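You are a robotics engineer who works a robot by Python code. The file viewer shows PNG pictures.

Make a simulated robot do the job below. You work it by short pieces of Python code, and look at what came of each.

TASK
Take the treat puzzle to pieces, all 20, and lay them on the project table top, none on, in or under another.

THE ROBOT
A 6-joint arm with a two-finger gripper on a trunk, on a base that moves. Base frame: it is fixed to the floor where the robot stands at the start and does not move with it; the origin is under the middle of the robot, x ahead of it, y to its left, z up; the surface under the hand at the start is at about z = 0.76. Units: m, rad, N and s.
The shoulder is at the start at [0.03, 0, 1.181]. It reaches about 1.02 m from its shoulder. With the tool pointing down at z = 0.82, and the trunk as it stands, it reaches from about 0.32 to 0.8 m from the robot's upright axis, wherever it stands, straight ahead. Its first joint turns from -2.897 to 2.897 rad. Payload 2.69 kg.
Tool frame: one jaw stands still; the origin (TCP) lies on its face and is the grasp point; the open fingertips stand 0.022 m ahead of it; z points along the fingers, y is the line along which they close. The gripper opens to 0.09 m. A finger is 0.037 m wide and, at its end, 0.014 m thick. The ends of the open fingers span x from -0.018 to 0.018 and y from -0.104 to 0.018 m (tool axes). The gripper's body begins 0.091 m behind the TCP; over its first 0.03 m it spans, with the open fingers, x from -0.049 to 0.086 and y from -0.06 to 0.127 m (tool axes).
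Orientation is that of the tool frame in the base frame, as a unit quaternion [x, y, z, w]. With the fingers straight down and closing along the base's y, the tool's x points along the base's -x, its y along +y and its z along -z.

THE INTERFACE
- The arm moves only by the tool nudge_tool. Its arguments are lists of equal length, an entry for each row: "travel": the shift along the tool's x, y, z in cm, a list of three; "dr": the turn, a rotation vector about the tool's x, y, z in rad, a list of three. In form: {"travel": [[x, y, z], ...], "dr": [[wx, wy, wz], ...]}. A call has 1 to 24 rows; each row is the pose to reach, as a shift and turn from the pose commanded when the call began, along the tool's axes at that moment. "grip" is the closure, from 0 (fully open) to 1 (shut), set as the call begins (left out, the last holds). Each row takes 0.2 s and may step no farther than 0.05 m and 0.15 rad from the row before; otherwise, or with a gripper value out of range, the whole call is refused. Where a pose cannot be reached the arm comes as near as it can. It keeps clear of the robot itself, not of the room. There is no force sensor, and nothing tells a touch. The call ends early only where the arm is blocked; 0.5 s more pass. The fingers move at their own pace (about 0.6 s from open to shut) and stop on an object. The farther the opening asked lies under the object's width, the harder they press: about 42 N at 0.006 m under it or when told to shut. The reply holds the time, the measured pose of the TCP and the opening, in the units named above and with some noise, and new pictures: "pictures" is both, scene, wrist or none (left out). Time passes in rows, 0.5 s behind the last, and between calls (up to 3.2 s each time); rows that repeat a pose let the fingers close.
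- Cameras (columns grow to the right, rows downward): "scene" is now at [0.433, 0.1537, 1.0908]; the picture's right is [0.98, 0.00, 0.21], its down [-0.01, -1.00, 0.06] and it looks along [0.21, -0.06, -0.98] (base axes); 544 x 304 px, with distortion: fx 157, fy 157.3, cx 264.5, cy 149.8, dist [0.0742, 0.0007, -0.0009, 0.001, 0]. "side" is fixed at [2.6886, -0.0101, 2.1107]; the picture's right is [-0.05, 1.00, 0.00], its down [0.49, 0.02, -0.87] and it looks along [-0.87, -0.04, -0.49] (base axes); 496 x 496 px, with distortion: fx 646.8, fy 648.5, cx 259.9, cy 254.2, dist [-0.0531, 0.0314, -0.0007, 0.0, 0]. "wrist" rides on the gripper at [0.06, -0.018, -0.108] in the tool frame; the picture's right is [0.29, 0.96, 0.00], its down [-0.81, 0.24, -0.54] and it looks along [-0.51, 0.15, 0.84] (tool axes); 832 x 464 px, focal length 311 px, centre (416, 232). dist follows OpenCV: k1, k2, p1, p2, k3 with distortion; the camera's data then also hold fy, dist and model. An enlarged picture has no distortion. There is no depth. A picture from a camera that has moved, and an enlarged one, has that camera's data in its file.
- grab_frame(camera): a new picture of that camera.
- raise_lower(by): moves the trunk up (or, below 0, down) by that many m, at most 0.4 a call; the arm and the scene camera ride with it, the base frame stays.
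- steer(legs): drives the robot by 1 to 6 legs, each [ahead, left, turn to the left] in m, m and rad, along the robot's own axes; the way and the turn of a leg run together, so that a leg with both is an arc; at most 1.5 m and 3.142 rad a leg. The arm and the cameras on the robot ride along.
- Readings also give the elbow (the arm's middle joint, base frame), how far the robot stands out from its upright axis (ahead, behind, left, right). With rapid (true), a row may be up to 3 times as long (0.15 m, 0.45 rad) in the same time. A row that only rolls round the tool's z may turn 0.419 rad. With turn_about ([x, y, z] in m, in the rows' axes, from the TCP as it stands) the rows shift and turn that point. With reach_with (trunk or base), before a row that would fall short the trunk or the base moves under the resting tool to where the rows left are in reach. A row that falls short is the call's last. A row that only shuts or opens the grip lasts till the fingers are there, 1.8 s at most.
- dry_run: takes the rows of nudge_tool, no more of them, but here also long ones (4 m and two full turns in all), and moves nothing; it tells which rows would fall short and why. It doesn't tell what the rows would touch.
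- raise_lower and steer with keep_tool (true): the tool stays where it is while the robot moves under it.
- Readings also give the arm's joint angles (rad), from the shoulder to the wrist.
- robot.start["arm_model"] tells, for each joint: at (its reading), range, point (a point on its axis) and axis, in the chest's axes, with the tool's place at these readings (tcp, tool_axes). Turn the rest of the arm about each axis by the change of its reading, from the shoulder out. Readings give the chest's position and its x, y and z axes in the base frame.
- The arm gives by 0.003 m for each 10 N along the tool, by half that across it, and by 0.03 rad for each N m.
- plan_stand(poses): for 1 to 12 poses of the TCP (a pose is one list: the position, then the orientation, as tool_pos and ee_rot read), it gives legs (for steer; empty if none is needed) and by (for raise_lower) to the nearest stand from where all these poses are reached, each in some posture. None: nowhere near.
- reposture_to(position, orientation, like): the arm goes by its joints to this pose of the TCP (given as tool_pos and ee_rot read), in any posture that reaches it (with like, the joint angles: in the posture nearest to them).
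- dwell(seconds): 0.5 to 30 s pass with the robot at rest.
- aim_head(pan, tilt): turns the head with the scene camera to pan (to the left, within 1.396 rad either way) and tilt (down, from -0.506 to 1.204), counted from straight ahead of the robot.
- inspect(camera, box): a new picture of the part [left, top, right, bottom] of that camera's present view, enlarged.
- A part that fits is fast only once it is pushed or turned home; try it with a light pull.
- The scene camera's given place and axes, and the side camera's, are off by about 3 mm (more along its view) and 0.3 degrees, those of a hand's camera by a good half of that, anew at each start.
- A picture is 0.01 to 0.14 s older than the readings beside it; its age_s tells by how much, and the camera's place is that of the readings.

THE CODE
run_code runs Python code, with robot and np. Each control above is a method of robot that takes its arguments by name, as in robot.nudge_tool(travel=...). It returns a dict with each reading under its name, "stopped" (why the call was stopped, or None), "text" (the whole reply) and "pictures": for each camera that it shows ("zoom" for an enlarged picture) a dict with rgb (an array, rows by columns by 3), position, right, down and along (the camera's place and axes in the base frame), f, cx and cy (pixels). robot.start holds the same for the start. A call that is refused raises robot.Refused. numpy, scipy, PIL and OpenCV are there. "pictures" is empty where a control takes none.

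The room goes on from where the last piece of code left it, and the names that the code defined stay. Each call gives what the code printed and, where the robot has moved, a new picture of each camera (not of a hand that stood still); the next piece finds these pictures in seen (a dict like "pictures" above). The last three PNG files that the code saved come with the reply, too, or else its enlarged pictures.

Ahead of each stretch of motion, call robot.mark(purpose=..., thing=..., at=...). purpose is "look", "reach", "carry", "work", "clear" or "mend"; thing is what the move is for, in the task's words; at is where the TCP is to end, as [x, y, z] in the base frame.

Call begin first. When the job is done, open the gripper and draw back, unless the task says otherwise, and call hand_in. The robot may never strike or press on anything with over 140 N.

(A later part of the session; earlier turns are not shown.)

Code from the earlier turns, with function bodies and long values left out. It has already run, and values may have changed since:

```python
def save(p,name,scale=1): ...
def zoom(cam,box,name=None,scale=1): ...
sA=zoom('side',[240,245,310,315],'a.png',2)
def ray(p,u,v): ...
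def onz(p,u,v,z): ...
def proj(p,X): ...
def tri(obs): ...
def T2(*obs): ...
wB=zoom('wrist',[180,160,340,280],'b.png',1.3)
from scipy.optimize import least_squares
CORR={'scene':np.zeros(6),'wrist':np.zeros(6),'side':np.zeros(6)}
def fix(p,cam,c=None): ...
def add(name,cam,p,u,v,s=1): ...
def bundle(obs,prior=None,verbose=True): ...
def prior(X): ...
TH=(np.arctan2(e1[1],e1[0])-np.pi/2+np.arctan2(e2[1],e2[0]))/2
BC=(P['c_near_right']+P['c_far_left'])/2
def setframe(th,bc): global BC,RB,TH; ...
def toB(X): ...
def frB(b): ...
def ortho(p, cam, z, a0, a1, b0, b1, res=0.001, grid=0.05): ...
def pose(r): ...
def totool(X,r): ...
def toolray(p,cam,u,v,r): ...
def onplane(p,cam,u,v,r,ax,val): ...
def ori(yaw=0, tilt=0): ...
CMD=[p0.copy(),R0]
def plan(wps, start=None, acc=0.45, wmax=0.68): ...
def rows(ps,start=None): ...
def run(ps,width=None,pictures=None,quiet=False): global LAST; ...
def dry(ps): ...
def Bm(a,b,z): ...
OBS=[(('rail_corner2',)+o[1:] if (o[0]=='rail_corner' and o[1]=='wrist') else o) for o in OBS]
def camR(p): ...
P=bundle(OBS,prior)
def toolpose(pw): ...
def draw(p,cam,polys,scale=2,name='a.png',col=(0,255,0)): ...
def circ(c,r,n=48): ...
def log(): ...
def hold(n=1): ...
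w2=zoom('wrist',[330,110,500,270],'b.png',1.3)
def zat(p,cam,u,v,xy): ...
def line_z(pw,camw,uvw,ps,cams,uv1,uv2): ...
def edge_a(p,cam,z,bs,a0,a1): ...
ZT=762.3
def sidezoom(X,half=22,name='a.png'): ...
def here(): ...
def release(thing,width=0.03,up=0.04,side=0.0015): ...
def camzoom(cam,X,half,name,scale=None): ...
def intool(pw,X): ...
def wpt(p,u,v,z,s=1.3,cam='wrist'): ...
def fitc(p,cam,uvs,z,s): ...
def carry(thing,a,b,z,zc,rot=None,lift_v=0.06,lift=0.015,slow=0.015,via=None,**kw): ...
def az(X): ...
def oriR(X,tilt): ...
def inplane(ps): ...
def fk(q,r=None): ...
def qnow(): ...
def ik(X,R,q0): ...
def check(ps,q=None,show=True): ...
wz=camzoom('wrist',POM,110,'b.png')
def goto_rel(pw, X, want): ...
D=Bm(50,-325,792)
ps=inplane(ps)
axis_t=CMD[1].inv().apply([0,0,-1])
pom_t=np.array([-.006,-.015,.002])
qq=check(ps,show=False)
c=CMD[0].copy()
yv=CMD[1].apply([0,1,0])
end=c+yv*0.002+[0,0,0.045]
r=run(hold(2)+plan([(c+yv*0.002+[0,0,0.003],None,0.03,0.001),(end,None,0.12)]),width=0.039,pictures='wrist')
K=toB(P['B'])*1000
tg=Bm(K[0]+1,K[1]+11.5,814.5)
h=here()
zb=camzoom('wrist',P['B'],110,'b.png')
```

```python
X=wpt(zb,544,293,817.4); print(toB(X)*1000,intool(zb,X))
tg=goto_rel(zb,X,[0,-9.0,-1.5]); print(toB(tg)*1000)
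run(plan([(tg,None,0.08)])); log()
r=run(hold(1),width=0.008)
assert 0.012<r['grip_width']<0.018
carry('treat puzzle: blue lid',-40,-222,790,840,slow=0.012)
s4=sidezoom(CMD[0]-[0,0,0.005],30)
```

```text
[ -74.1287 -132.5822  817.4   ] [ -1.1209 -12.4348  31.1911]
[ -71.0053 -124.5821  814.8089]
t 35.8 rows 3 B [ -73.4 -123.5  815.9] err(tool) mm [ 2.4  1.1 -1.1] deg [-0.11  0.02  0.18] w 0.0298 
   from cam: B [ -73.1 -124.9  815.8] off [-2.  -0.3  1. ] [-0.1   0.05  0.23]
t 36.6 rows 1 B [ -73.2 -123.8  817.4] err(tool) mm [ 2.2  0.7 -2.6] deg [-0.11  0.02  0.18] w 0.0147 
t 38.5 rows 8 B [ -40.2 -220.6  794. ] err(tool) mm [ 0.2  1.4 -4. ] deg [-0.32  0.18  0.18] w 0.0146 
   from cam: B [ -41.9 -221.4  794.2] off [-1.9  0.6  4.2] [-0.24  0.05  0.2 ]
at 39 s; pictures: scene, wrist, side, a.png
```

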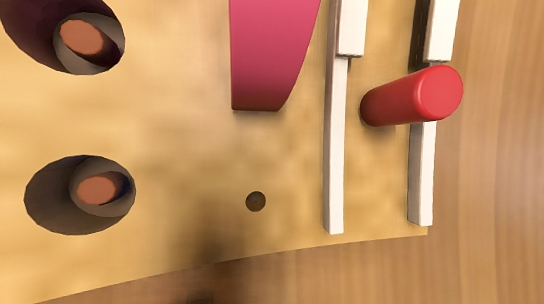

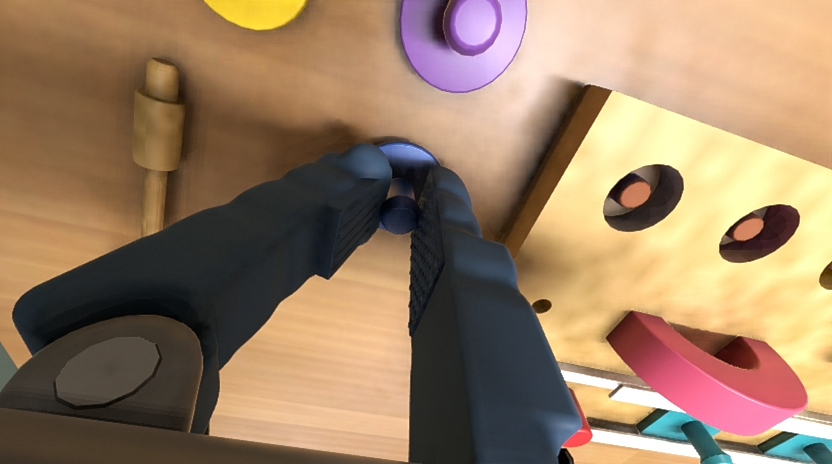

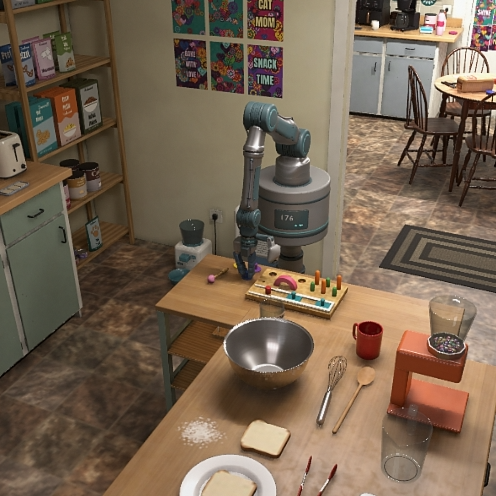

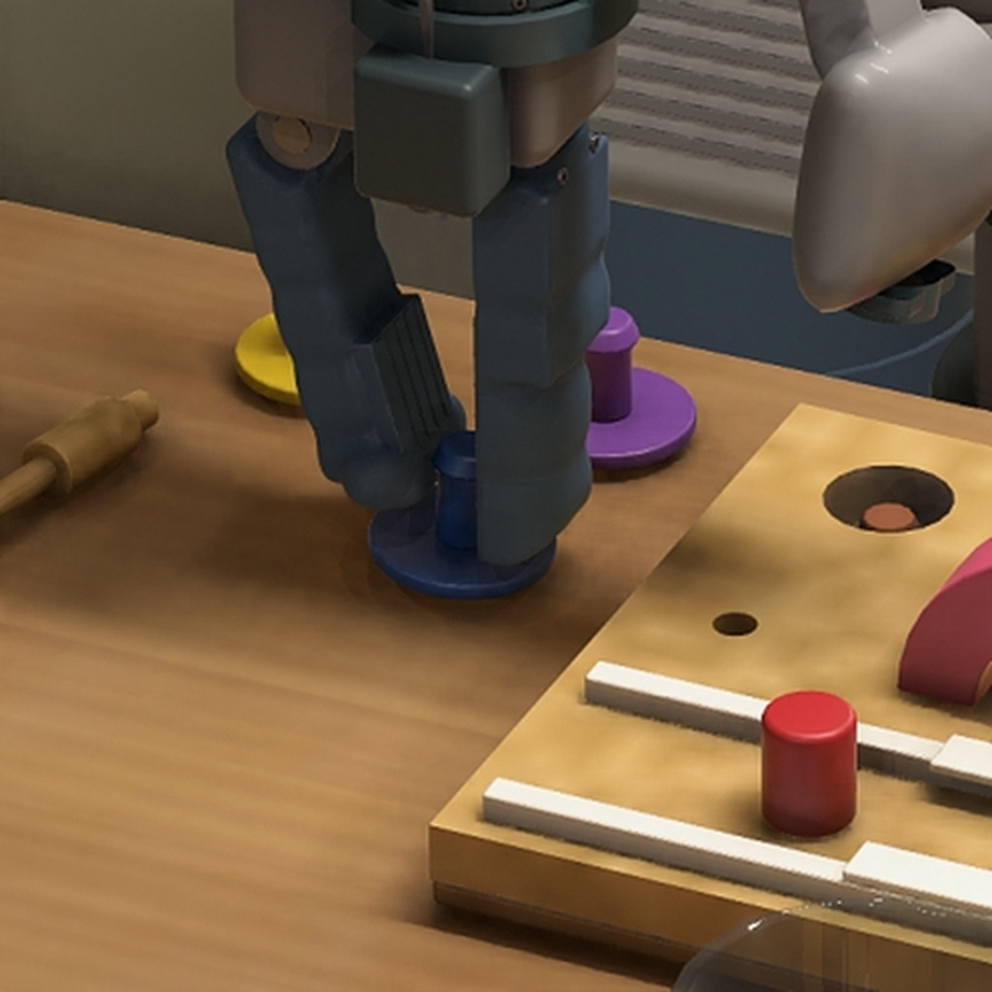

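```python
def boxpts(x,y,z,s=4):
    ax=[np.linspace(a,b,max(2,int(np.ceil((b-a)/s))+1)) for a,b in (x,y,z)]
    g=np.stack(np.meshgrid(*ax,indexing='ij'),-1); m=np.zeros(g.shape[:3],bool); m[[0,-1]]=1;m[:,[0,-1]]=1;m[:,:,[0,-1]]=1
    return g[m]
def thick(z): return np.interp(z,[-91,-32,-28,0,8,13,18,21,22],[23,23,19,18,17,15,12,8.5,6])
FIX=boxpts((-18,18),(0,1),(-91,22),1.5)[:,[0,2]]; FIX=np.unique(FIX,axis=0)
FIX=np.concatenate([np.c_[FIX[:,0],f*thick(FIX[:,1]),FIX[:,1]][(np.abs(FIX[:,0])>17.9)|(FIX[:,1]>21.9)|(f in(0,1))] for f in (0,.25,.5,.75,1)])
BODY=np.concatenate([boxpts((-22,22),(-60,25),(-135,-91),8),boxpts((-49,-20),(-16,18),(-125,-85),8),boxpts((20,86),(-50,15),(-135,-91),8),boxpts((-45,45),(-45,45),(-290,-135),15)])
HEAD=boxpts((-49,28),(85,130),(-150,-62),8)
def movpts(w):
    ang=np.arcsin(np.clip((45-w-10)/91,-1,1)); u=np.array([0,np.sin(ang),np.cos(ang)]); n=np.array([0,np.cos(ang),-np.sin(ang)]); pv=np.array([0,-45,-86.])
    b=boxpts((-18,18),(-15,6),(0,86),4); b=pv+b[:,[0]]*[1,0,0]+b[:,[1]]*n+b[:,[2]]*u
    th,ph=np.meshgrid(np.linspace(0,np.pi,13),np.linspace(0,2*np.pi,24)); sp=10*np.c_[np.cos(th).ravel(),(np.sin(th)*np.cos(ph)).ravel(),(np.sin(th)*np.sin(ph)).ravel()]
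    return np.concatenate([b]+[pv+91*u+[x,0,0]+sp for x in (-9,-4.5,0,4.5,9)])
def sd_box(Q,a,b,z):
    lo=np.array([a[0],b[0],z[0]]);hi=np.array([a[1],b[1],z[1]]); d=np.maximum(lo-Q,Q-hi); return np.linalg.norm(np.maximum(d,0),axis=1)+np.minimum(d.max(1),0)
def sd_cyl(Q,a,b,r,z0,z1):
    d=np.c_[np.hypot(Q[:,0]-a,Q[:,1]-b)-r,np.maximum(z0-Q[:,2],Q[:,2]-z1)]; return np.linalg.norm(np.maximum(d,0),axis=1)+np.minimum(d.max(1),0)
def sd_cap(Q,A,B,r):
    A=np.array(A,float);B=np.array(B,float);t=np.clip((Q-A)@(B-A)/((B-A)@(B-A)),0,1); return np.linalg.norm(Q-A-t[:,None]*(B-A),axis=1)-r
PB={k:toB(v)*1000 for k,v in P.items()}
OB={'table':lambda Q:sd_box(Q,(-168,272),(-465,605),(730,ZT)),'board':lambda Q:sd_box(Q,(-105,105),(-171,169),(762,788)),
 'rail':lambda Q:np.minimum(sd_box(Q,(34,41),(-163,162),(788,795)),sd_box(Q,(90,98),(-163,162),(788,795))),
 'lip':lambda Q:np.minimum(np.minimum(sd_box(Q,(34,47.5),(-72,162),(794,797.7)),sd_box(Q,(84,98),(-72,162),(794,797.7))),sd_box(Q,(34,98),(153,162),(788,797.7))),
 'arch':lambda Q:np.maximum(np.hypot(Q[:,1]+51,Q[:,2]-788)-45.5,np.abs(Q[:,0]+3)-12.5),
 'wand':lambda Q:np.minimum(sd_cap(Q,(42,-342,779),(41,-342,779),17),sd_cap(Q,(42,-342,779),(-68,-325,770),8))}
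for k in ['O1','O2','O3','G1','G2','G3']: OB[k]=lambda Q,c=PB[k]:sd_cyl(Q,c[0],c[1],9.2,788,c[2]-2)
OB['R']=lambda Q,c=PB['R']:sd_cyl(Q,c[0],c[1],11.2,788,c[2])
for k in ['S1','S2']: OB[k]=lambda Q,c=PB[k]:np.minimum(sd_cyl(Q,c[0],c[1],8.5,788,c[2]),sd_box(Q,(42,89),(c[1]-27,c[1]+27),(788,792.5)))
for k,c in [('Y',(-111,-301)),('P',(-112,-225)),('B',(-42,-230))]: OB[k]=lambda Q,c=c:np.minimum(sd_cyl(Q,*c,8.5,762,796),sd_cyl(Q,*c,22.5,762,770))
def clearance(ps,w,skip=(),lim=12):
    parts={'fix':FIX,'mov':movpts(w),'body':BODY,'head':HEAD}; res={}
    for X,R in ps:
        M=RB.T@R.as_matrix(); t=toB(X)*1000
        for pn,pp in parts.items():
            Q=pp@M.T+t
            for on,f in OB.items():
                if on in skip: continue
                d=f(Q).min()
                if d<lim: res[pn+'-'+on]=round(float(min(d,res.get(pn+'-'+on,99))),1)
    return res
def grasp_pose(c,rad,tilt,xc,zc=3,yaw=None,gap=0):
    C=Bm(*c); R=oriR(C,tilt) if yaw is None else ori(yaw,tilt)
    for _ in range(2):
        X=C-R.apply(np.array([xc,-rad-gap,zc])/1000)
        if yaw is None: R=oriR(X,tilt)
    return X,R
Gr=grasp_pose((PB['R'][0],PB['R'][1],811.5),11.2,40,7,gap=0.5)
print(toB(Gr[0])*1000,clearance([Gr],36))
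qq=check([Gr])
```

```text
[ 65.5196 -81.1165 818.2976] {'fix-board': 1.9, 'fix-rail': 11.9, 'fix-lip': 6.0, 'fix-arch': 9.9, 'fix-R': 0.5, 'mov-board': 10.7, 'mov-rail': 11.3}
[ 66. -81. 818.] [ 0.12  1.    2.04  0.   -0.59 -0.  ] err 0.0000
at 39 s; pictures: none, as the robot has not moved
```

```python
release('treat puzzle: blue lid')
def above(Gp,up=0.03,side=0.0015): return Gp[0]+[0,0,up]+Gp[1].apply([0,side,0])
h=here(); hv=above(Gr,0.032)
ps=inplane(plan([(Bm(h[0]+20,h[1]+15,872),None,0.2,0.03),(hv+[0,0,0.022],Gr[1],0.2,0.03),(hv,None,0.1)]))
cl=clearance(ps,36); print(cl)
assert min(cl.values())>3
robot.mark(purpose='reach',thing='treat puzzle: red stop',at=Gr[0].tolist())
run(ps,width=0.036); log()
zb=camzoom('wrist',P['R'],110,'b.png')
sz=sidezoom(P['R'],25)
print(proj(fix(zb,'wrist'),P['R'])*1.3,proj(fix(sz,'side'),P['R'])*2)
```

```text
t 40.3 rows 4 B [ -41.4 -220.1  830.5] err(tool) mm [ 1.4  0.4 -0.5] deg [-0.32  0.18  0.29] w 0.0294 
{'fix-R': 7.0}
t 43.3 rows 9 B [ 63.3 -78.9 851.3] err(tool) mm [ 0.6  1.2 -1.8] deg [0.29 0.04 0.26] w 0.0356 
   from cam: B [ 62.9 -80.1 851.5] off [-2.3 -0.4  1.2] [0.18 0.07 0.18]
[540.78  301.553] [496.1765 495.816 ]
at 43 s; pictures: scene, wrist, side, b.png, a.png
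```

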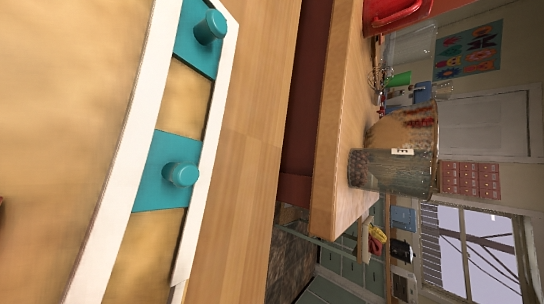

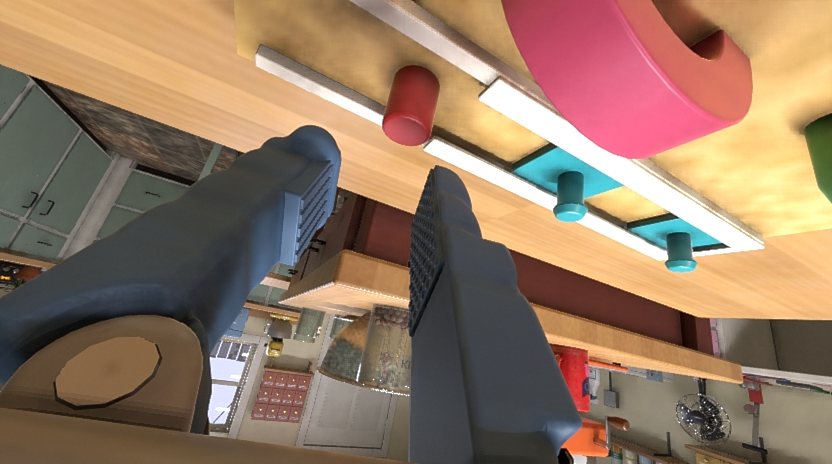

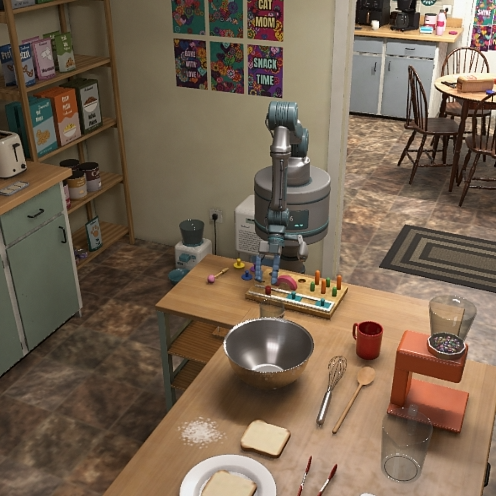

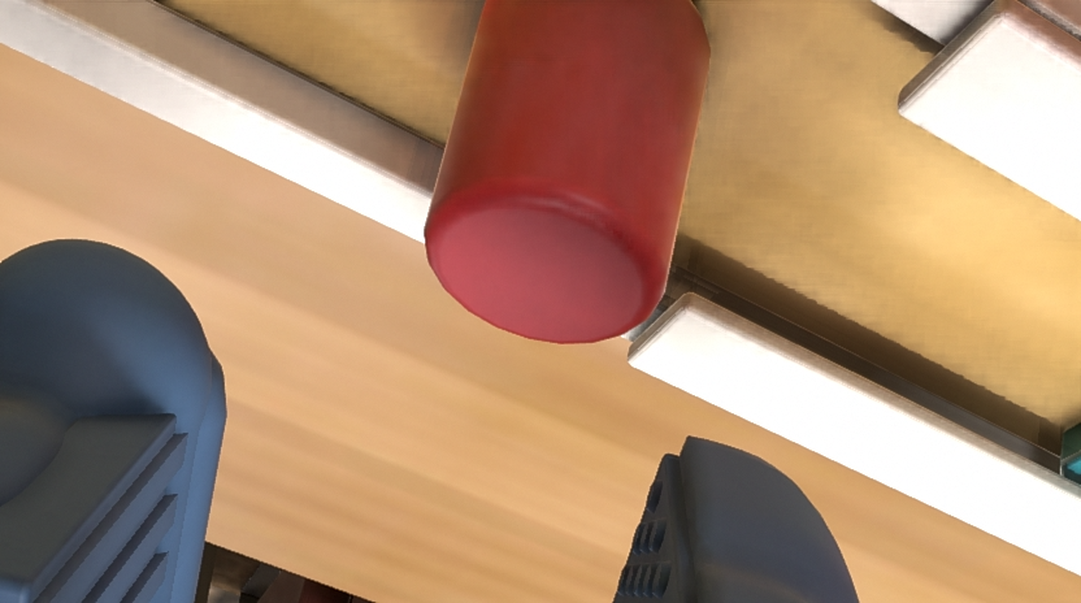

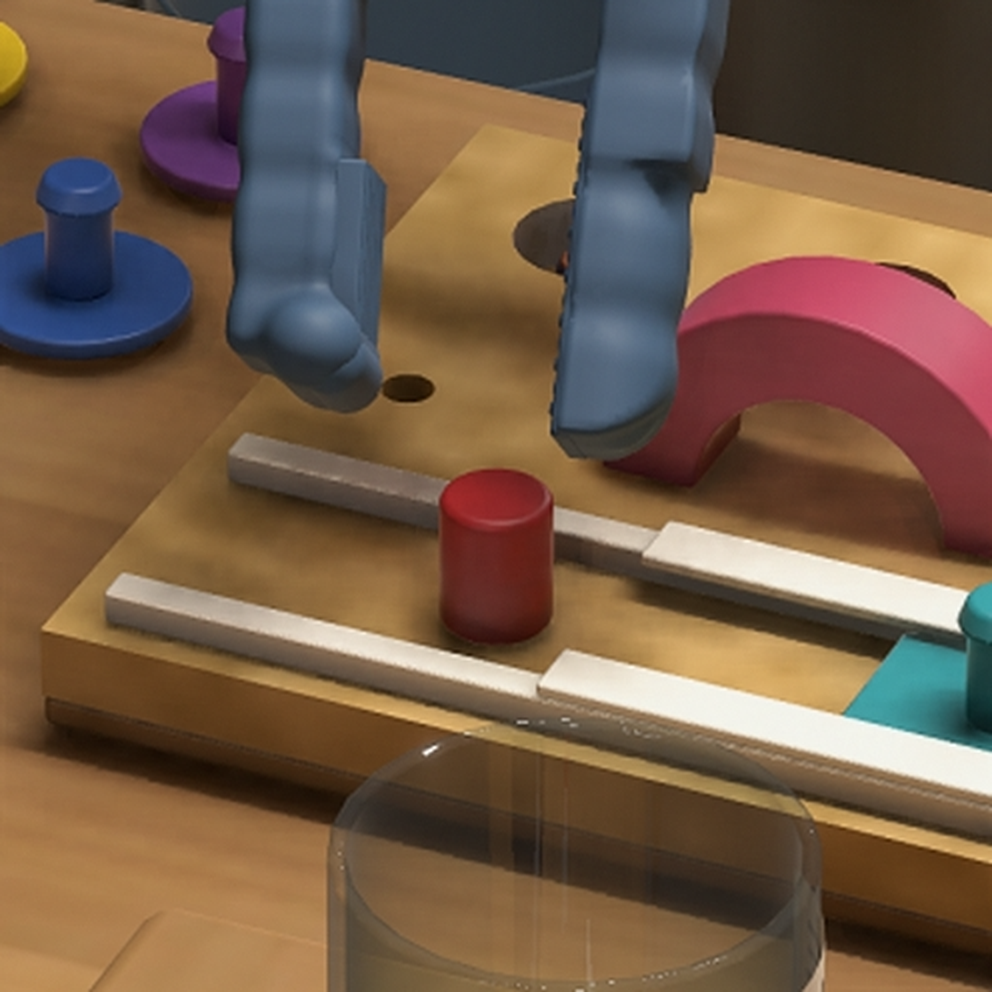

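```python
zc=zoom('wrist',[530,150,780,290],'a.png',1.3)
zd=zoom('scene',[130,0,330,215],'b.png',2)
for k in ['S1','S2','rail_corner','rail_corner2','rail_in1','rail_in2']: print(k,proj(fix(zc,'wrist'),P[k])*1.3,proj(fix(zd,'scene'),P[k])*2)
for k in ['lipA','lipB']: print(k,proj(fix(zb,'wrist'),P[k])*1.3)
```

```text
S1 [172.1753 298.5295] [420.6985 492.6324]
S2 [651.8287 522.4239] [514.7997  56.7072]
rail_corner [550.425  485.9949] [572.7184  64.3852]
rail_corner2 [1008.5788  435.9522] [ 388.2793 -140.3898]
rail_in1 [859.7781 434.8721] [435.7455 -53.3479]
rail_in2 [607.2705 465.7998] [538.4711  53.6937]
lipA [899.2488 153.0594]
lipB [651.9274 309.6932]
at 43 s; pictures: a.png, b.png
```

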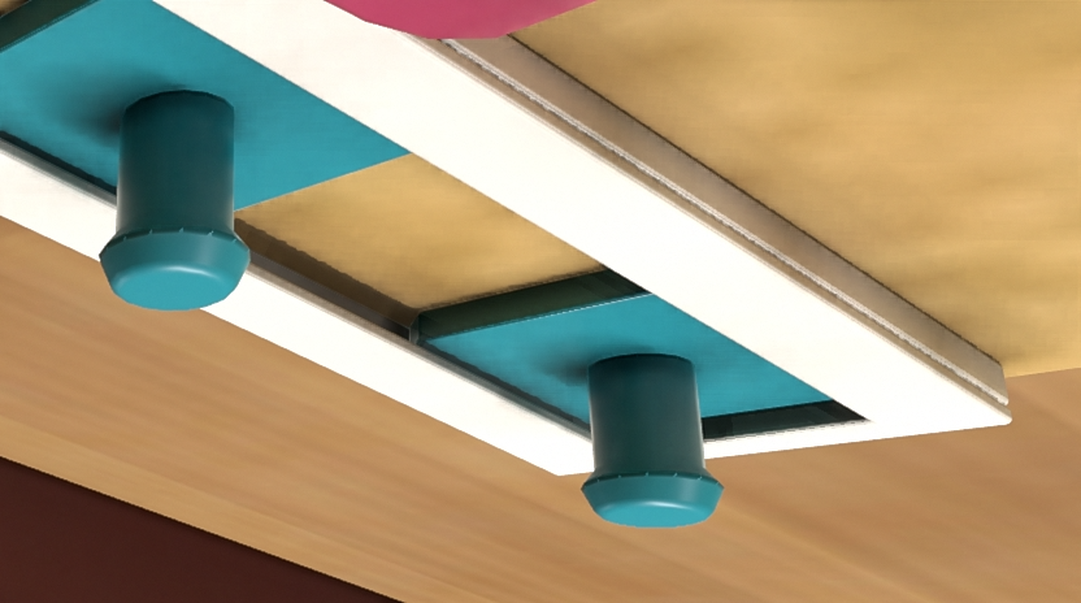

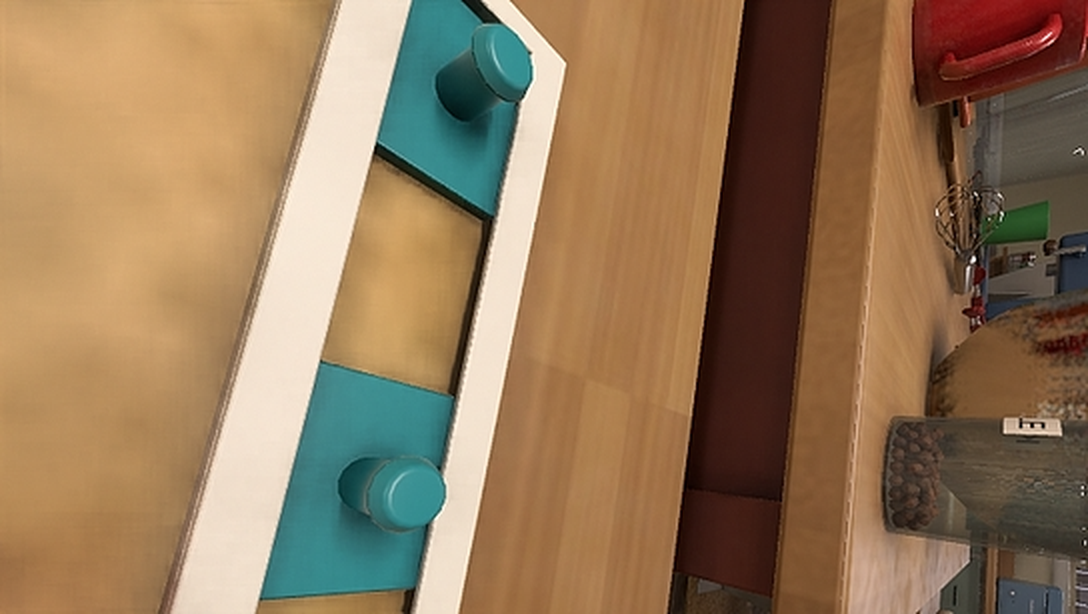

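```python
for k,u,v in [('S1',175,289),('S2',653,514),('rail_corner',559,476),('rail_corner2',1014,424),('rail_in1',872,422)]: add(k,'wrist',zc,u,v,1.3)
for k,u,v in [('S1',414,493),('S2',506,60),('rail_corner',567,64)]: add(k,'scene',zd,u,v,2)
add('R','wrist',zb,542,272,1.3); add('R','side',sz,496,496,2)
add('POM','wrist',wz,540,265,1.3); add('POM','side',sA,337,190,2); add('POM','wrist',wB,313,288,1.3)
def bundle2(obs,prior=None):
    names=sorted({o[0] for o in obs}); names=[n for n in names if sum(o[0]==n for o in obs)>1]
    obs=[o for o in obs if o[0] in names]; cams=['scene','wrist','side']
    X0=np.array([tri([(fix(p,c),u,v) for n,c,p,u,v in obs if n==k])[0] for k in names])
    keys=sorted({(c,)+tuple(np.round(p['position'],4)) for n,c,p,u,v in obs if c!='side'})
    ki=[keys.index((c,)+tuple(np.round(p['position'],4))) if c!='side' else -1 for n,c,p,u,v in obs]
    sig={'scene':np.r_[[.004]*3,.002,.002,.004],'wrist':np.r_[[.0025]*3,.0012,.0012,.002],'side':np.r_[[.004]*3,.002,.002,.004]}
    nk=len(keys); ps=np.r_[[.0012]*3,[.0005]*3]
    def f(x):
        C={c:x[6*i:6*i+6] for i,c in enumerate(cams)}; E=x[18:18+6*nk].reshape(-1,6); X=x[18+6*nk:].reshape(-1,3); r=[]; cache={}
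        for j,(n,c,p,u,v) in enumerate(obs):
            if id(p) not in cache: cache[id(p)]=fix(p,c,C[c]+(E[ki[j]] if ki[j]>=0 else 0))
            q=cache[id(p)]; Xi=X[names.index(n)]; d=np.linalg.norm(Xi-q['position'])
            r+=list((proj(q,Xi)-[u,v])/q['f']*d/((0.0005 if c=='side' else 0.0003)*(3 if n=='POM' else 1)))
        for c in cams: r+=list(C[c]/sig[c])
        r+=list((E/ps).ravel())
        if prior: r+=list(prior(dict(zip(names,X))))
        return np.array(r)
    s=least_squares(f,np.r_[np.concatenate([CORR[c] for c in cams]),np.zeros(6*nk),X0.ravel()],loss='soft_l1',x_scale=0.001,max_nfev=25)
    for i,c in enumerate(cams): CORR[c]=s.x[6*i:6*i+6]; print(c,np.degrees(CORR[c][:3]),CORR[c][3:]*1000)
    E=s.x[18:18+6*nk].reshape(-1,6)
    for k,e in zip(keys,E): print(k[0],np.array(k[1:]),np.round(np.degrees(e[:3]),2),np.round(e[3:]*1000,1))
    r=f(s.x)[:2*len(obs)].reshape(-1,2); print('rms',np.sqrt((r**2).mean()),[(o[0],o[1],round(float(np.linalg.norm(x)),1)) for o,x in zip(obs,r) if np.linalg.norm(x)>2])
    return dict(zip(names,s.x[18+6*nk:].reshape(-1,3)))
P=bundle2(OBS,prior); PB={k:toB(v)*1000 for k,v in P.items()}
for k in PB: print(k,np.round(PB[k],1))
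```

```text
scene [0.1609 0.0247 0.0809] [ 4.3192 -1.2151  3.5542]
wrist [-0.1004 -0.1099  0.0169] [-0.8992 -0.8515 -0.0168]
side [0.0442 0.038  0.2092] [0.2776 0.1521 0.5769]
scene [0.433  0.1537 1.0908] [0.03 0.04 0.02] [0.2 0.3 0.4]
scene [0.5785 0.1477 0.93  ] [-0.02 -0.03 -0.02] [-0.1 -0.2 -0.1]
scene [0.6003 0.0415 0.9202] [ 0.   -0.01  0.01] [ 0.1 -0.1 -0.2]
wrist [0.3539 0.0264 1.1249] [-0.   -0.03 -0.03] [-0.   0.1 -0.5]
wrist [ 0.3907 -0.0799  0.9577] [-0.01 -0.   -0.  ] [-0.   0.2  0. ]
wrist [0.4589 0.0585 0.9646] [-0.    0.03  0.05] [-0.1 -0.4  0.2]
wrist [ 0.5015 -0.074   0.8957] [-0.01 -0.02 -0.01] [ 0.  -0.1  0.1]
rms 0.6963989881750995 [('S1', 'scene', 2.0), ('arch1', 'scene', 2.2), ('Y', 'wrist', 2.1), ('S1', 'wrist', 2.3), ('S2', 'wrist', 3.0), ('S2', 'scene', 2.1)]
B [ -71.8 -131.9  814.8]
G1 [-20.8 141.4 823.5]
G2 [-72.9  97.5 823.5]
G3 [-20.9  53.7 823.6]
O1 [-72.7 141.6 845.2]
O2 [-20.8  97.6 845.3]
O3 [-73.1  53.9 845.1]
P [-71.6 -70.1 814.8]
POM [  -3.9 -142.2  889. ]
R [ 66.5 -92.5 812.7]
S1 [ 66.5  11.9 815.8]
S2 [ 66.8 125.4 815.8]
Y [-71.3  -8.3 814.8]
arch1 [-14.1  -4.7 785.9]
arch2 [-14.  -95.5 785.9]
c_far_left [106.4 169.5 785.4]
c_far_right [ 106.2 -170.   785.6]
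c_near_left [-103.4  169.5  784.7]
c_near_right [-103.8 -169.7  785.5]
lipA [ 48.1 -69.5 796.2]
lipB [ 89.6 -72.4 790.9]
rail_corner [ 99.2 163.4 795.4]
rail_corner2 [ 35.3 162.8 795. ]
rail_in1 [ 49.2 154.3 795.3]
rail_in2 [ 85.5 154.6 795.5]
sock [  -3.2 -142.   815.1]
at 43 s; pictures: none, as the robot has not moved
```

```python
setframe(TH,BC+RB@np.array([0.0013,0.001,-0.0025]))
PB={k:toB(v)*1000 for k,v in P.items()}
def wpt(p,u,v,z,s=1.3,cam='wrist'): return onz(fix(p,cam),u/s,v/s,z/1000+BC[2])
def fitc(p,cam,uvs,z,s):
    Q=np.array([toB(wpt(p,u,v,z,s,cam))[:2]*1000 for u,v in uvs]); A=np.c_[2*Q,np.ones(len(Q))]; c=np.linalg.lstsq(A,(Q**2).sum(1),rcond=None)[0]; return c[:2],np.sqrt(c[2]+c[:2]@c[:2])
print('held yellow knob in tool',intool(w2,wpt(w2,484,420,817.3)))
X=wpt(zb,542,272,PB['R'][2]); print(toB(X)*1000,PB['R'],intool(zb,X))
C=X-[0,0,0.0042]
tg=goto_rel(zb,C,[7,-11.8,3]); print(toB(tg)*1000)
run(plan([(tg,None,0.07)])); log()
r=run(hold(1),width=0.012); log()
assert 0.017<r['grip_width']<0.024
c=CMD[0].copy()
robot.mark(purpose='work',thing='treat puzzle: red stop',at=(c+[0,0,0.02]).tolist())
run(plan([(c+[0,0,0.02],None,0.035)])); log()
zb=camzoom('wrist',P['R']+[0,0,0.01],110,'b.png')
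sz=sidezoom(P['R'],25)
```

```text
held yellow knob in tool [-3.3549 -6.5988  1.8428]
[ 64.8203 -93.5926 815.2331] [ 65.2189 -93.4835 815.2331] [ 24.8015 -12.9669  29.753 ]
[ 67.58   -80.8638 816.6596]
t 44.5 rows 4 B [ 66.1 -81.7 817.6] err(tool) mm [ 0.6 -0.4 -1.8] deg [0.29 0.04 0.26] w 0.0356 
   from cam: B [ 64.  -81.8 817.7] off [-3.6 -0.9  1.1] [0.09 0.06 0.18]
t 45.3 rows 1 B [ 64.6 -83.3 816.7] err(tool) mm [ 2.6 -1.6 -2.3] deg [0.25 0.04 0.16] w 0.0202 
   from cam: B [ 65.4 -83.  816.9] off [-2.2 -2.1  0.2] [0.2  0.11 0.1 ]
t 46.6 rows 4 B [ 68.7 -81.2 836.5] err(tool) mm [-0.7 -0.6  0.8] deg [0.14 0.05 0.2 ] w 0.0202 
   from cam: B [ 66.9 -81.8 837.7] off [-0.6 -1.   1. ] [0.16 0.17 0.19]
at 47 s; pictures: scene, wrist, side, b.png, a.png
```

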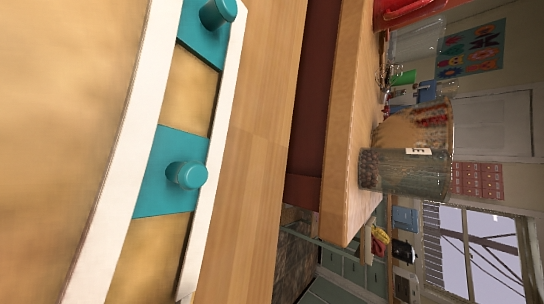

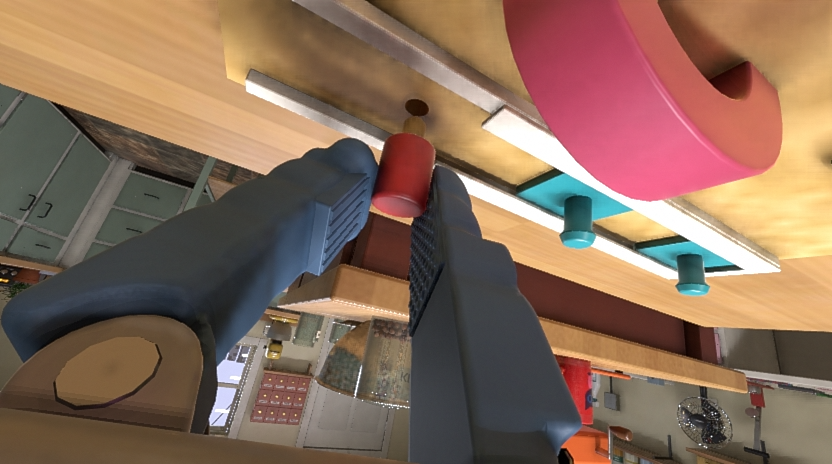

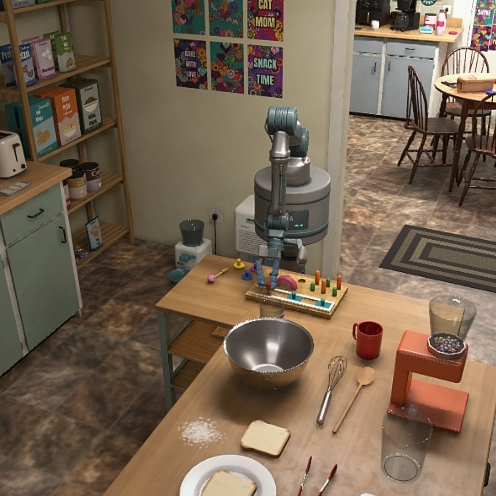

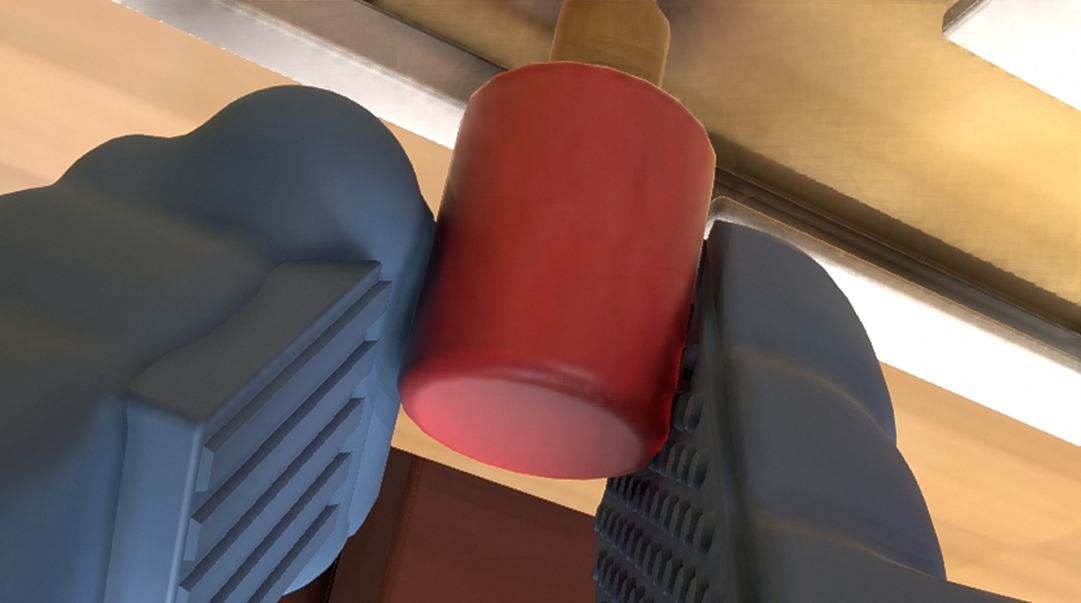

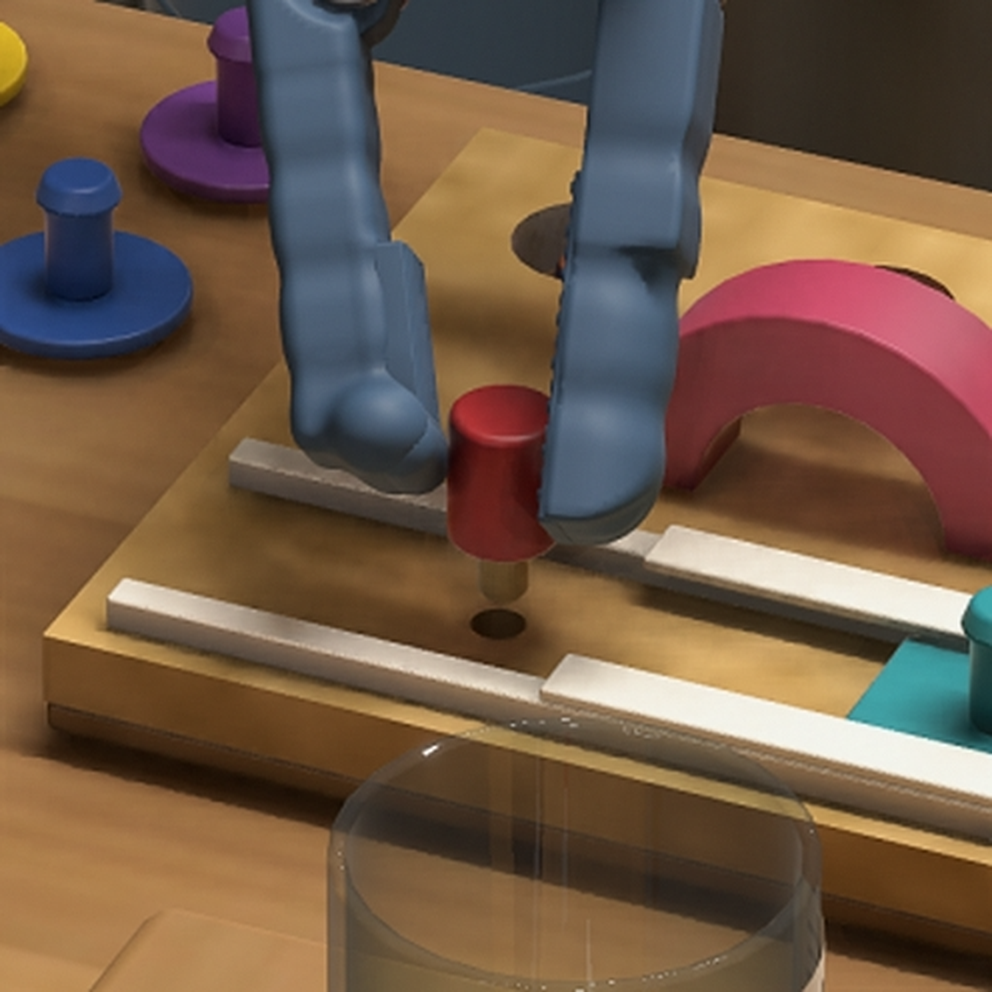

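```python
def cylpts(top,axis,segs):
    # top: centre of the top (mm, tool); axis: unit vector toward the foot; segs: (distance from top, radius)
    axis=np.array(axis,float); u=np.array([0,1.,0]); v=np.cross(axis,u); t=np.linspace(0,2*np.pi,24,endpoint=False)
    return np.concatenate([np.array(top)+axis*s+r*(np.cos(t)[:,None]*u+np.sin(t)[:,None]*v) for s,r in segs])
def lay_pose(obj,a,b,tilts,margin=2.0):
    for t in tilts:
        R=oriR(Bm(a,b,790),t); lo=R.apply(obj)[:,2].min(); lf=R.apply(FIX)[:,2].min()
        if lf-lo<margin: break
        best=(t,lo)
    t,lo=best
    return Bm(a,b,ZT-lo),oriR(Bm(a,b,790),t),t
ax=np.array([np.sin(np.radians(40)),0,np.cos(np.radians(40))])
top=np.array([6,-10,3.])-4.2*ax
obj=cylpts(top,ax,[(0,11),(27.2,11),(27.2,5),(38.5,5),(40,3.5)])
D,RDp,t=lay_pose(obj,65,-230,np.arange(30,-50,-1.),1.0); print(t,toB(D)*1000)
D=D-[0,0,0.0008]
del OB['R']
h=here()
ps=inplane(plan([(Bm(h[0],h[1]-8,h[2]+18),oriR(CMD[0],38),0.15,0.02),(Bm(65,-215,850),None,0.2,0.04),(D+[0,0,0.015],RDp,0.15,0),(D,None,0.035)]))
print(clearance(ps,20)); print([np.round((toB(X)*1000+RB.T@R.apply(top+40*ax))).tolist() for X,R in ps])
robot.mark(purpose='carry',thing='treat puzzle: red stop',at=D.tolist())
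run(ps); log()
sz=sidezoom(D,25)
```

```text
-12.0 [  65.     -230.      789.0442]
{'fix-table': 0.7, 'mov-table': 10.4}
[[67.0, -97.0, 804.0], [62.0, -123.0, 813.0], [56.0, -150.0, 813.0], [50.0, -173.0, 814.0], [44.0, -194.0, 816.0], [39.0, -212.0, 813.0], [35.0, -227.0, 805.0], [31.0, -237.0, 788.0], [30.0, -240.0, 778.0], [30.0, -240.0, 771.0], [30.0, -240.0, 765.0]]
t 49.2 rows 11 B [  64.3 -231.   788.4] err(tool) mm [ 0.7 -1.  -0. ] deg [-0.17 -0.16 -0.34] w 0.0202 
   from cam: B [  63.5 -231.7  790.5] off [-1.5 -1.7  2.2] [-0.16 -0.18 -0.18]
at 49 s; pictures: scene, wrist, side, a.png
```

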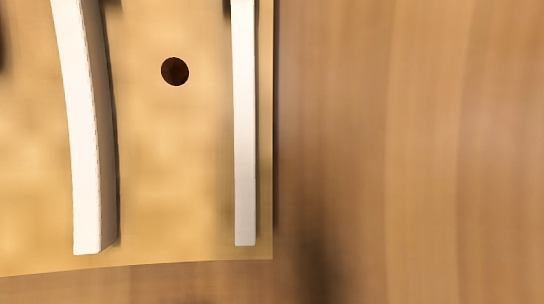

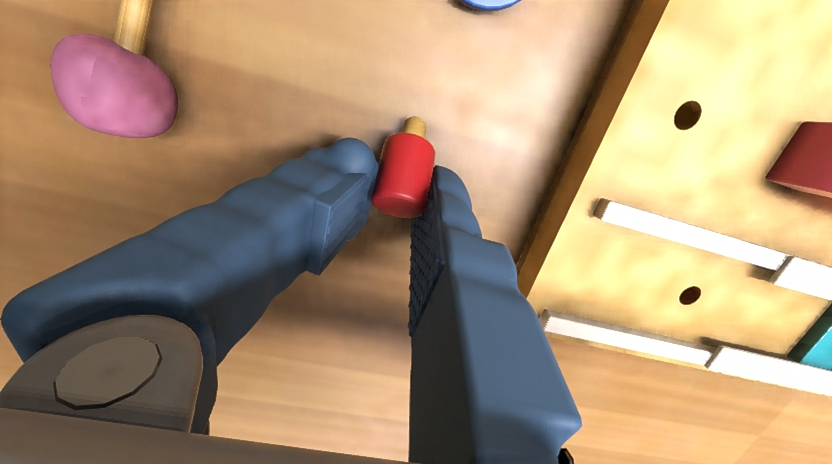

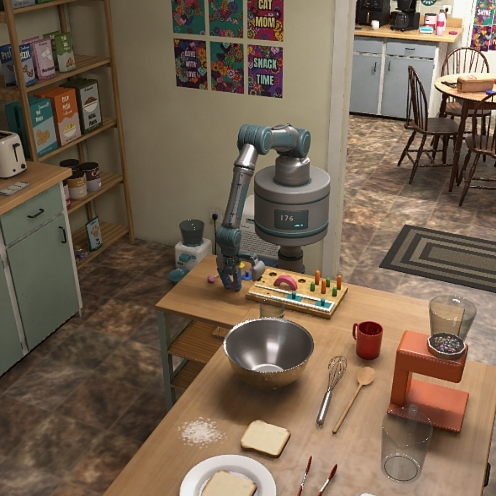

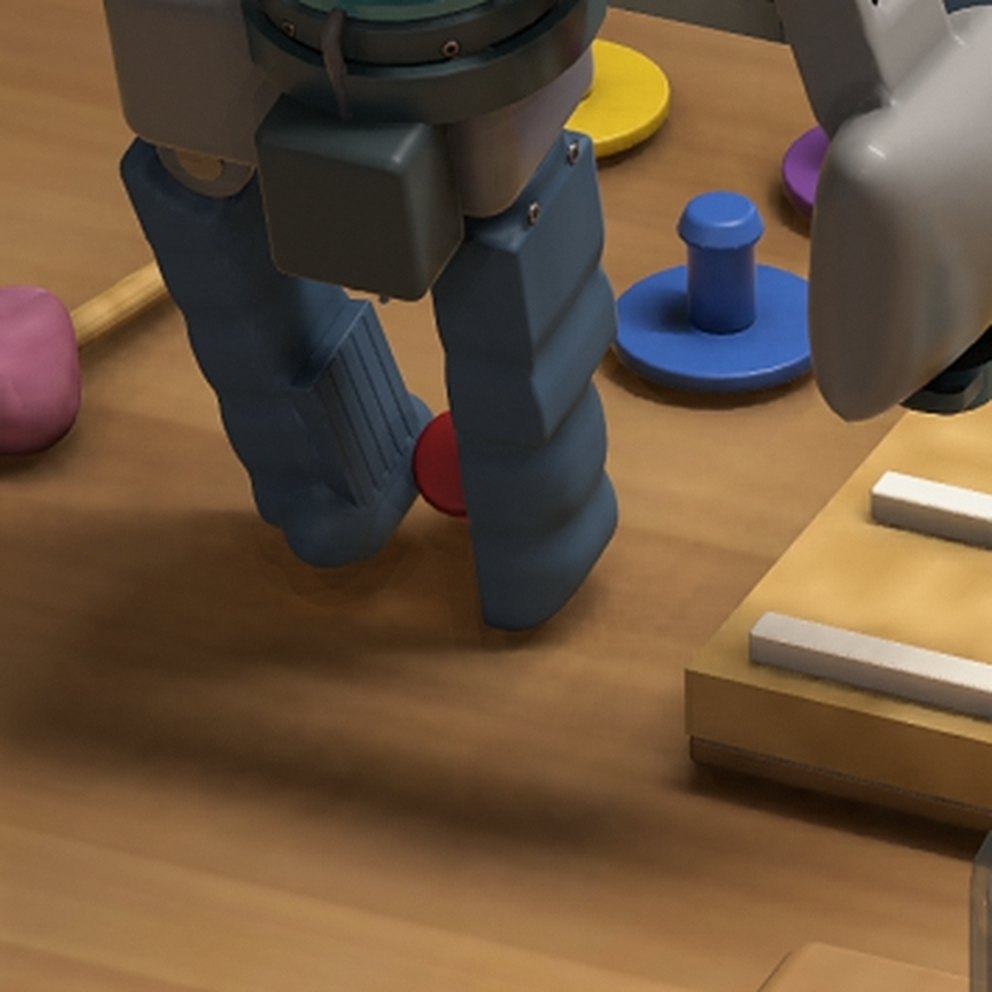

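```python
def release2(thing,width,up=0.04,n=2):
    c=CMD[0].copy(); yv=CMD[1].apply([0,1,0]); end=c+yv*0.002+[0,0,up]
    robot.mark(purpose='clear',thing=thing,at=end.tolist())
    r=run(hold(n)+plan([(c+yv*0.002+[0,0,0.003],None,0.03,0.001),(end,None,0.13)]),width=width,pictures='wrist')
    return r['pictures']['wrist']
save(release2('treat puzzle: red stop',0.029),'c.png')
OB['Rl']=lambda Q:sd_cap(Q,(35,-240,773),(60,-240,773),12)
h=here(); tg=Bm(67.5,11+8.5+5,822)
ps=inplane(plan([(Bm(h[0],h[1]+15,868),None,0.2,0.03),(Bm(67.5,24.5,868),ori(0),0.22,0.025),(tg,None,0.1)]))
print(clearance(ps,34))
robot.mark(purpose='reach',thing='treat puzzle: first slider',at=tg.tolist())
run(ps,width=0.034); log()
zb=camzoom('wrist',P['S1'],110,'b.png')
sz=sidezoom(P['S1'],25)
```

```text
t 51.4 rows 6 B [  64.6 -229.4  829.5] err(tool) mm [ 0.7 -1.4 -1.1] deg [-0.26 -0.03 -0.35] w 0.0291 
{'fix-S1': 5.0, 'fix-lip': 2.3, 'fix-rail': 6.7, 'mov-lip': 10.8}
t 54.2 rows 11 B [ 65.5  23.1 821.1] err(tool) mm [ 2.  -1.4  0.9] deg [-0.13 -0.09  0.07] w 0.0344 
   from cam: B [ 66.4  22.8 822.4] off [-1.1 -1.7  0.4] [-0.1  -0.16  0.19]
at 54 s; pictures: scene, wrist, side, c.png, b.png, a.png
```

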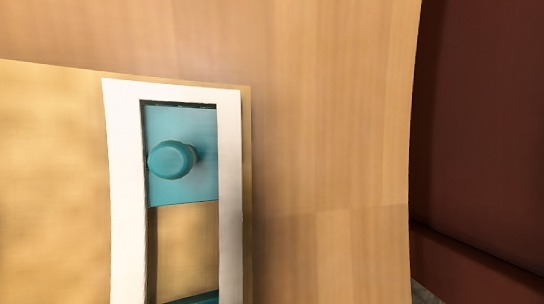

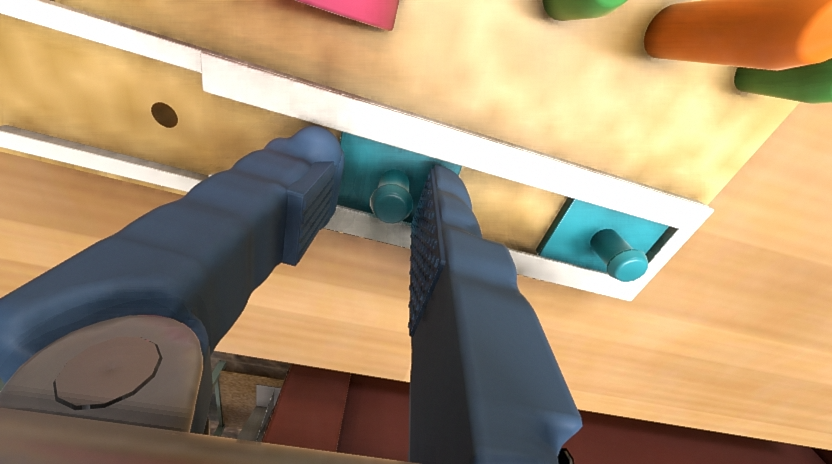

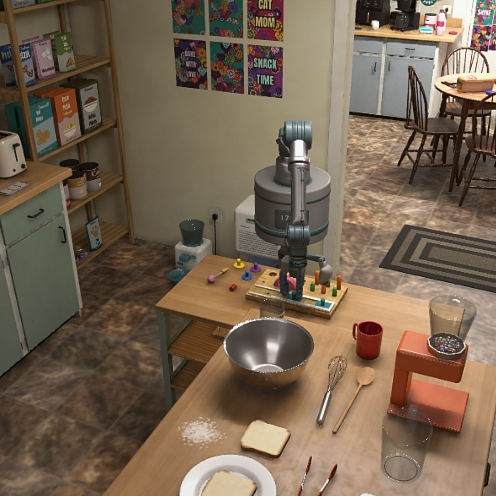

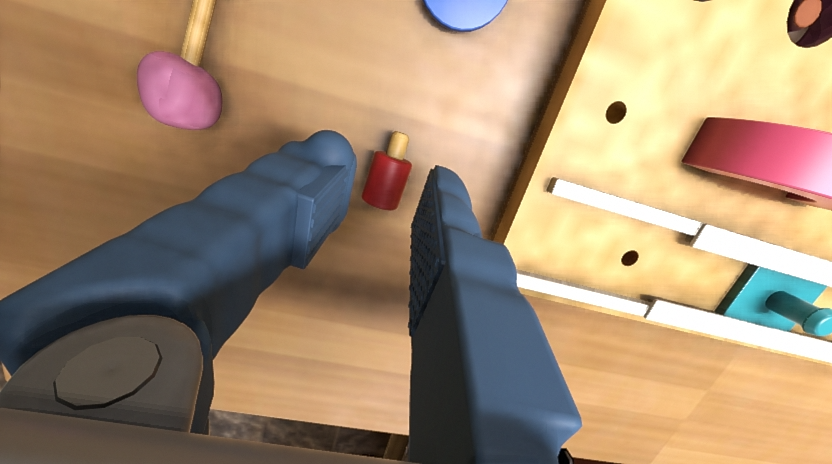

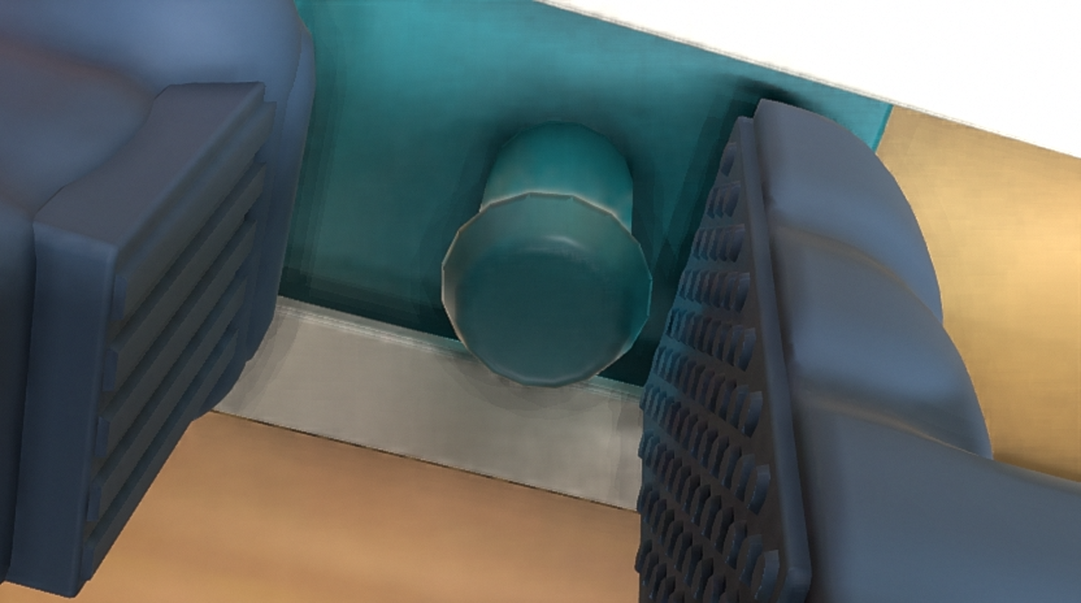

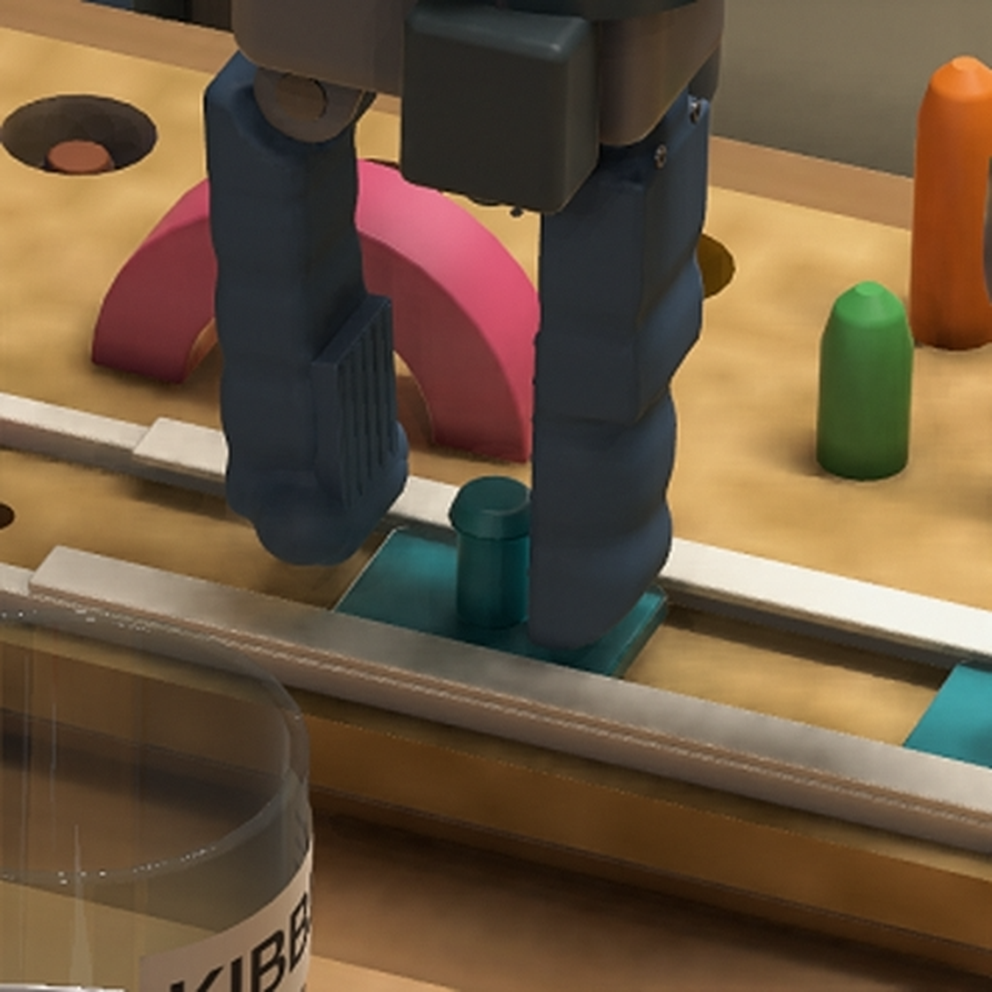

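```python
X=wpt(zb,546,314,818.3); print(toB(X)*1000,intool(zb,X))
h=here()
robot.mark(purpose='work',thing='treat puzzle: first slider',at=Bm(67.5,-100,818).tolist())
run(plan([(Bm(h[0],h[1]-22,h[2]),None,0.04)])); log()
sz=sidezoom(P['S1'],25)
```

```text
[ 66.1869  11.6001 818.3   ] [  0.184  -11.2256   4.0764]
t 55.4 rows 4 B [ 66.4   0.5 822.8] err(tool) mm [ 1.1 -2.  -0.8] deg [-0.25 -0.07  0.07] w 0.0344 
   from cam: B [ 64.4   1.9 822.9] off [-3.1 -0.6  0.9] [-0.16 -0.05  0.21]
at 55 s; pictures: scene, wrist, side, a.png
```

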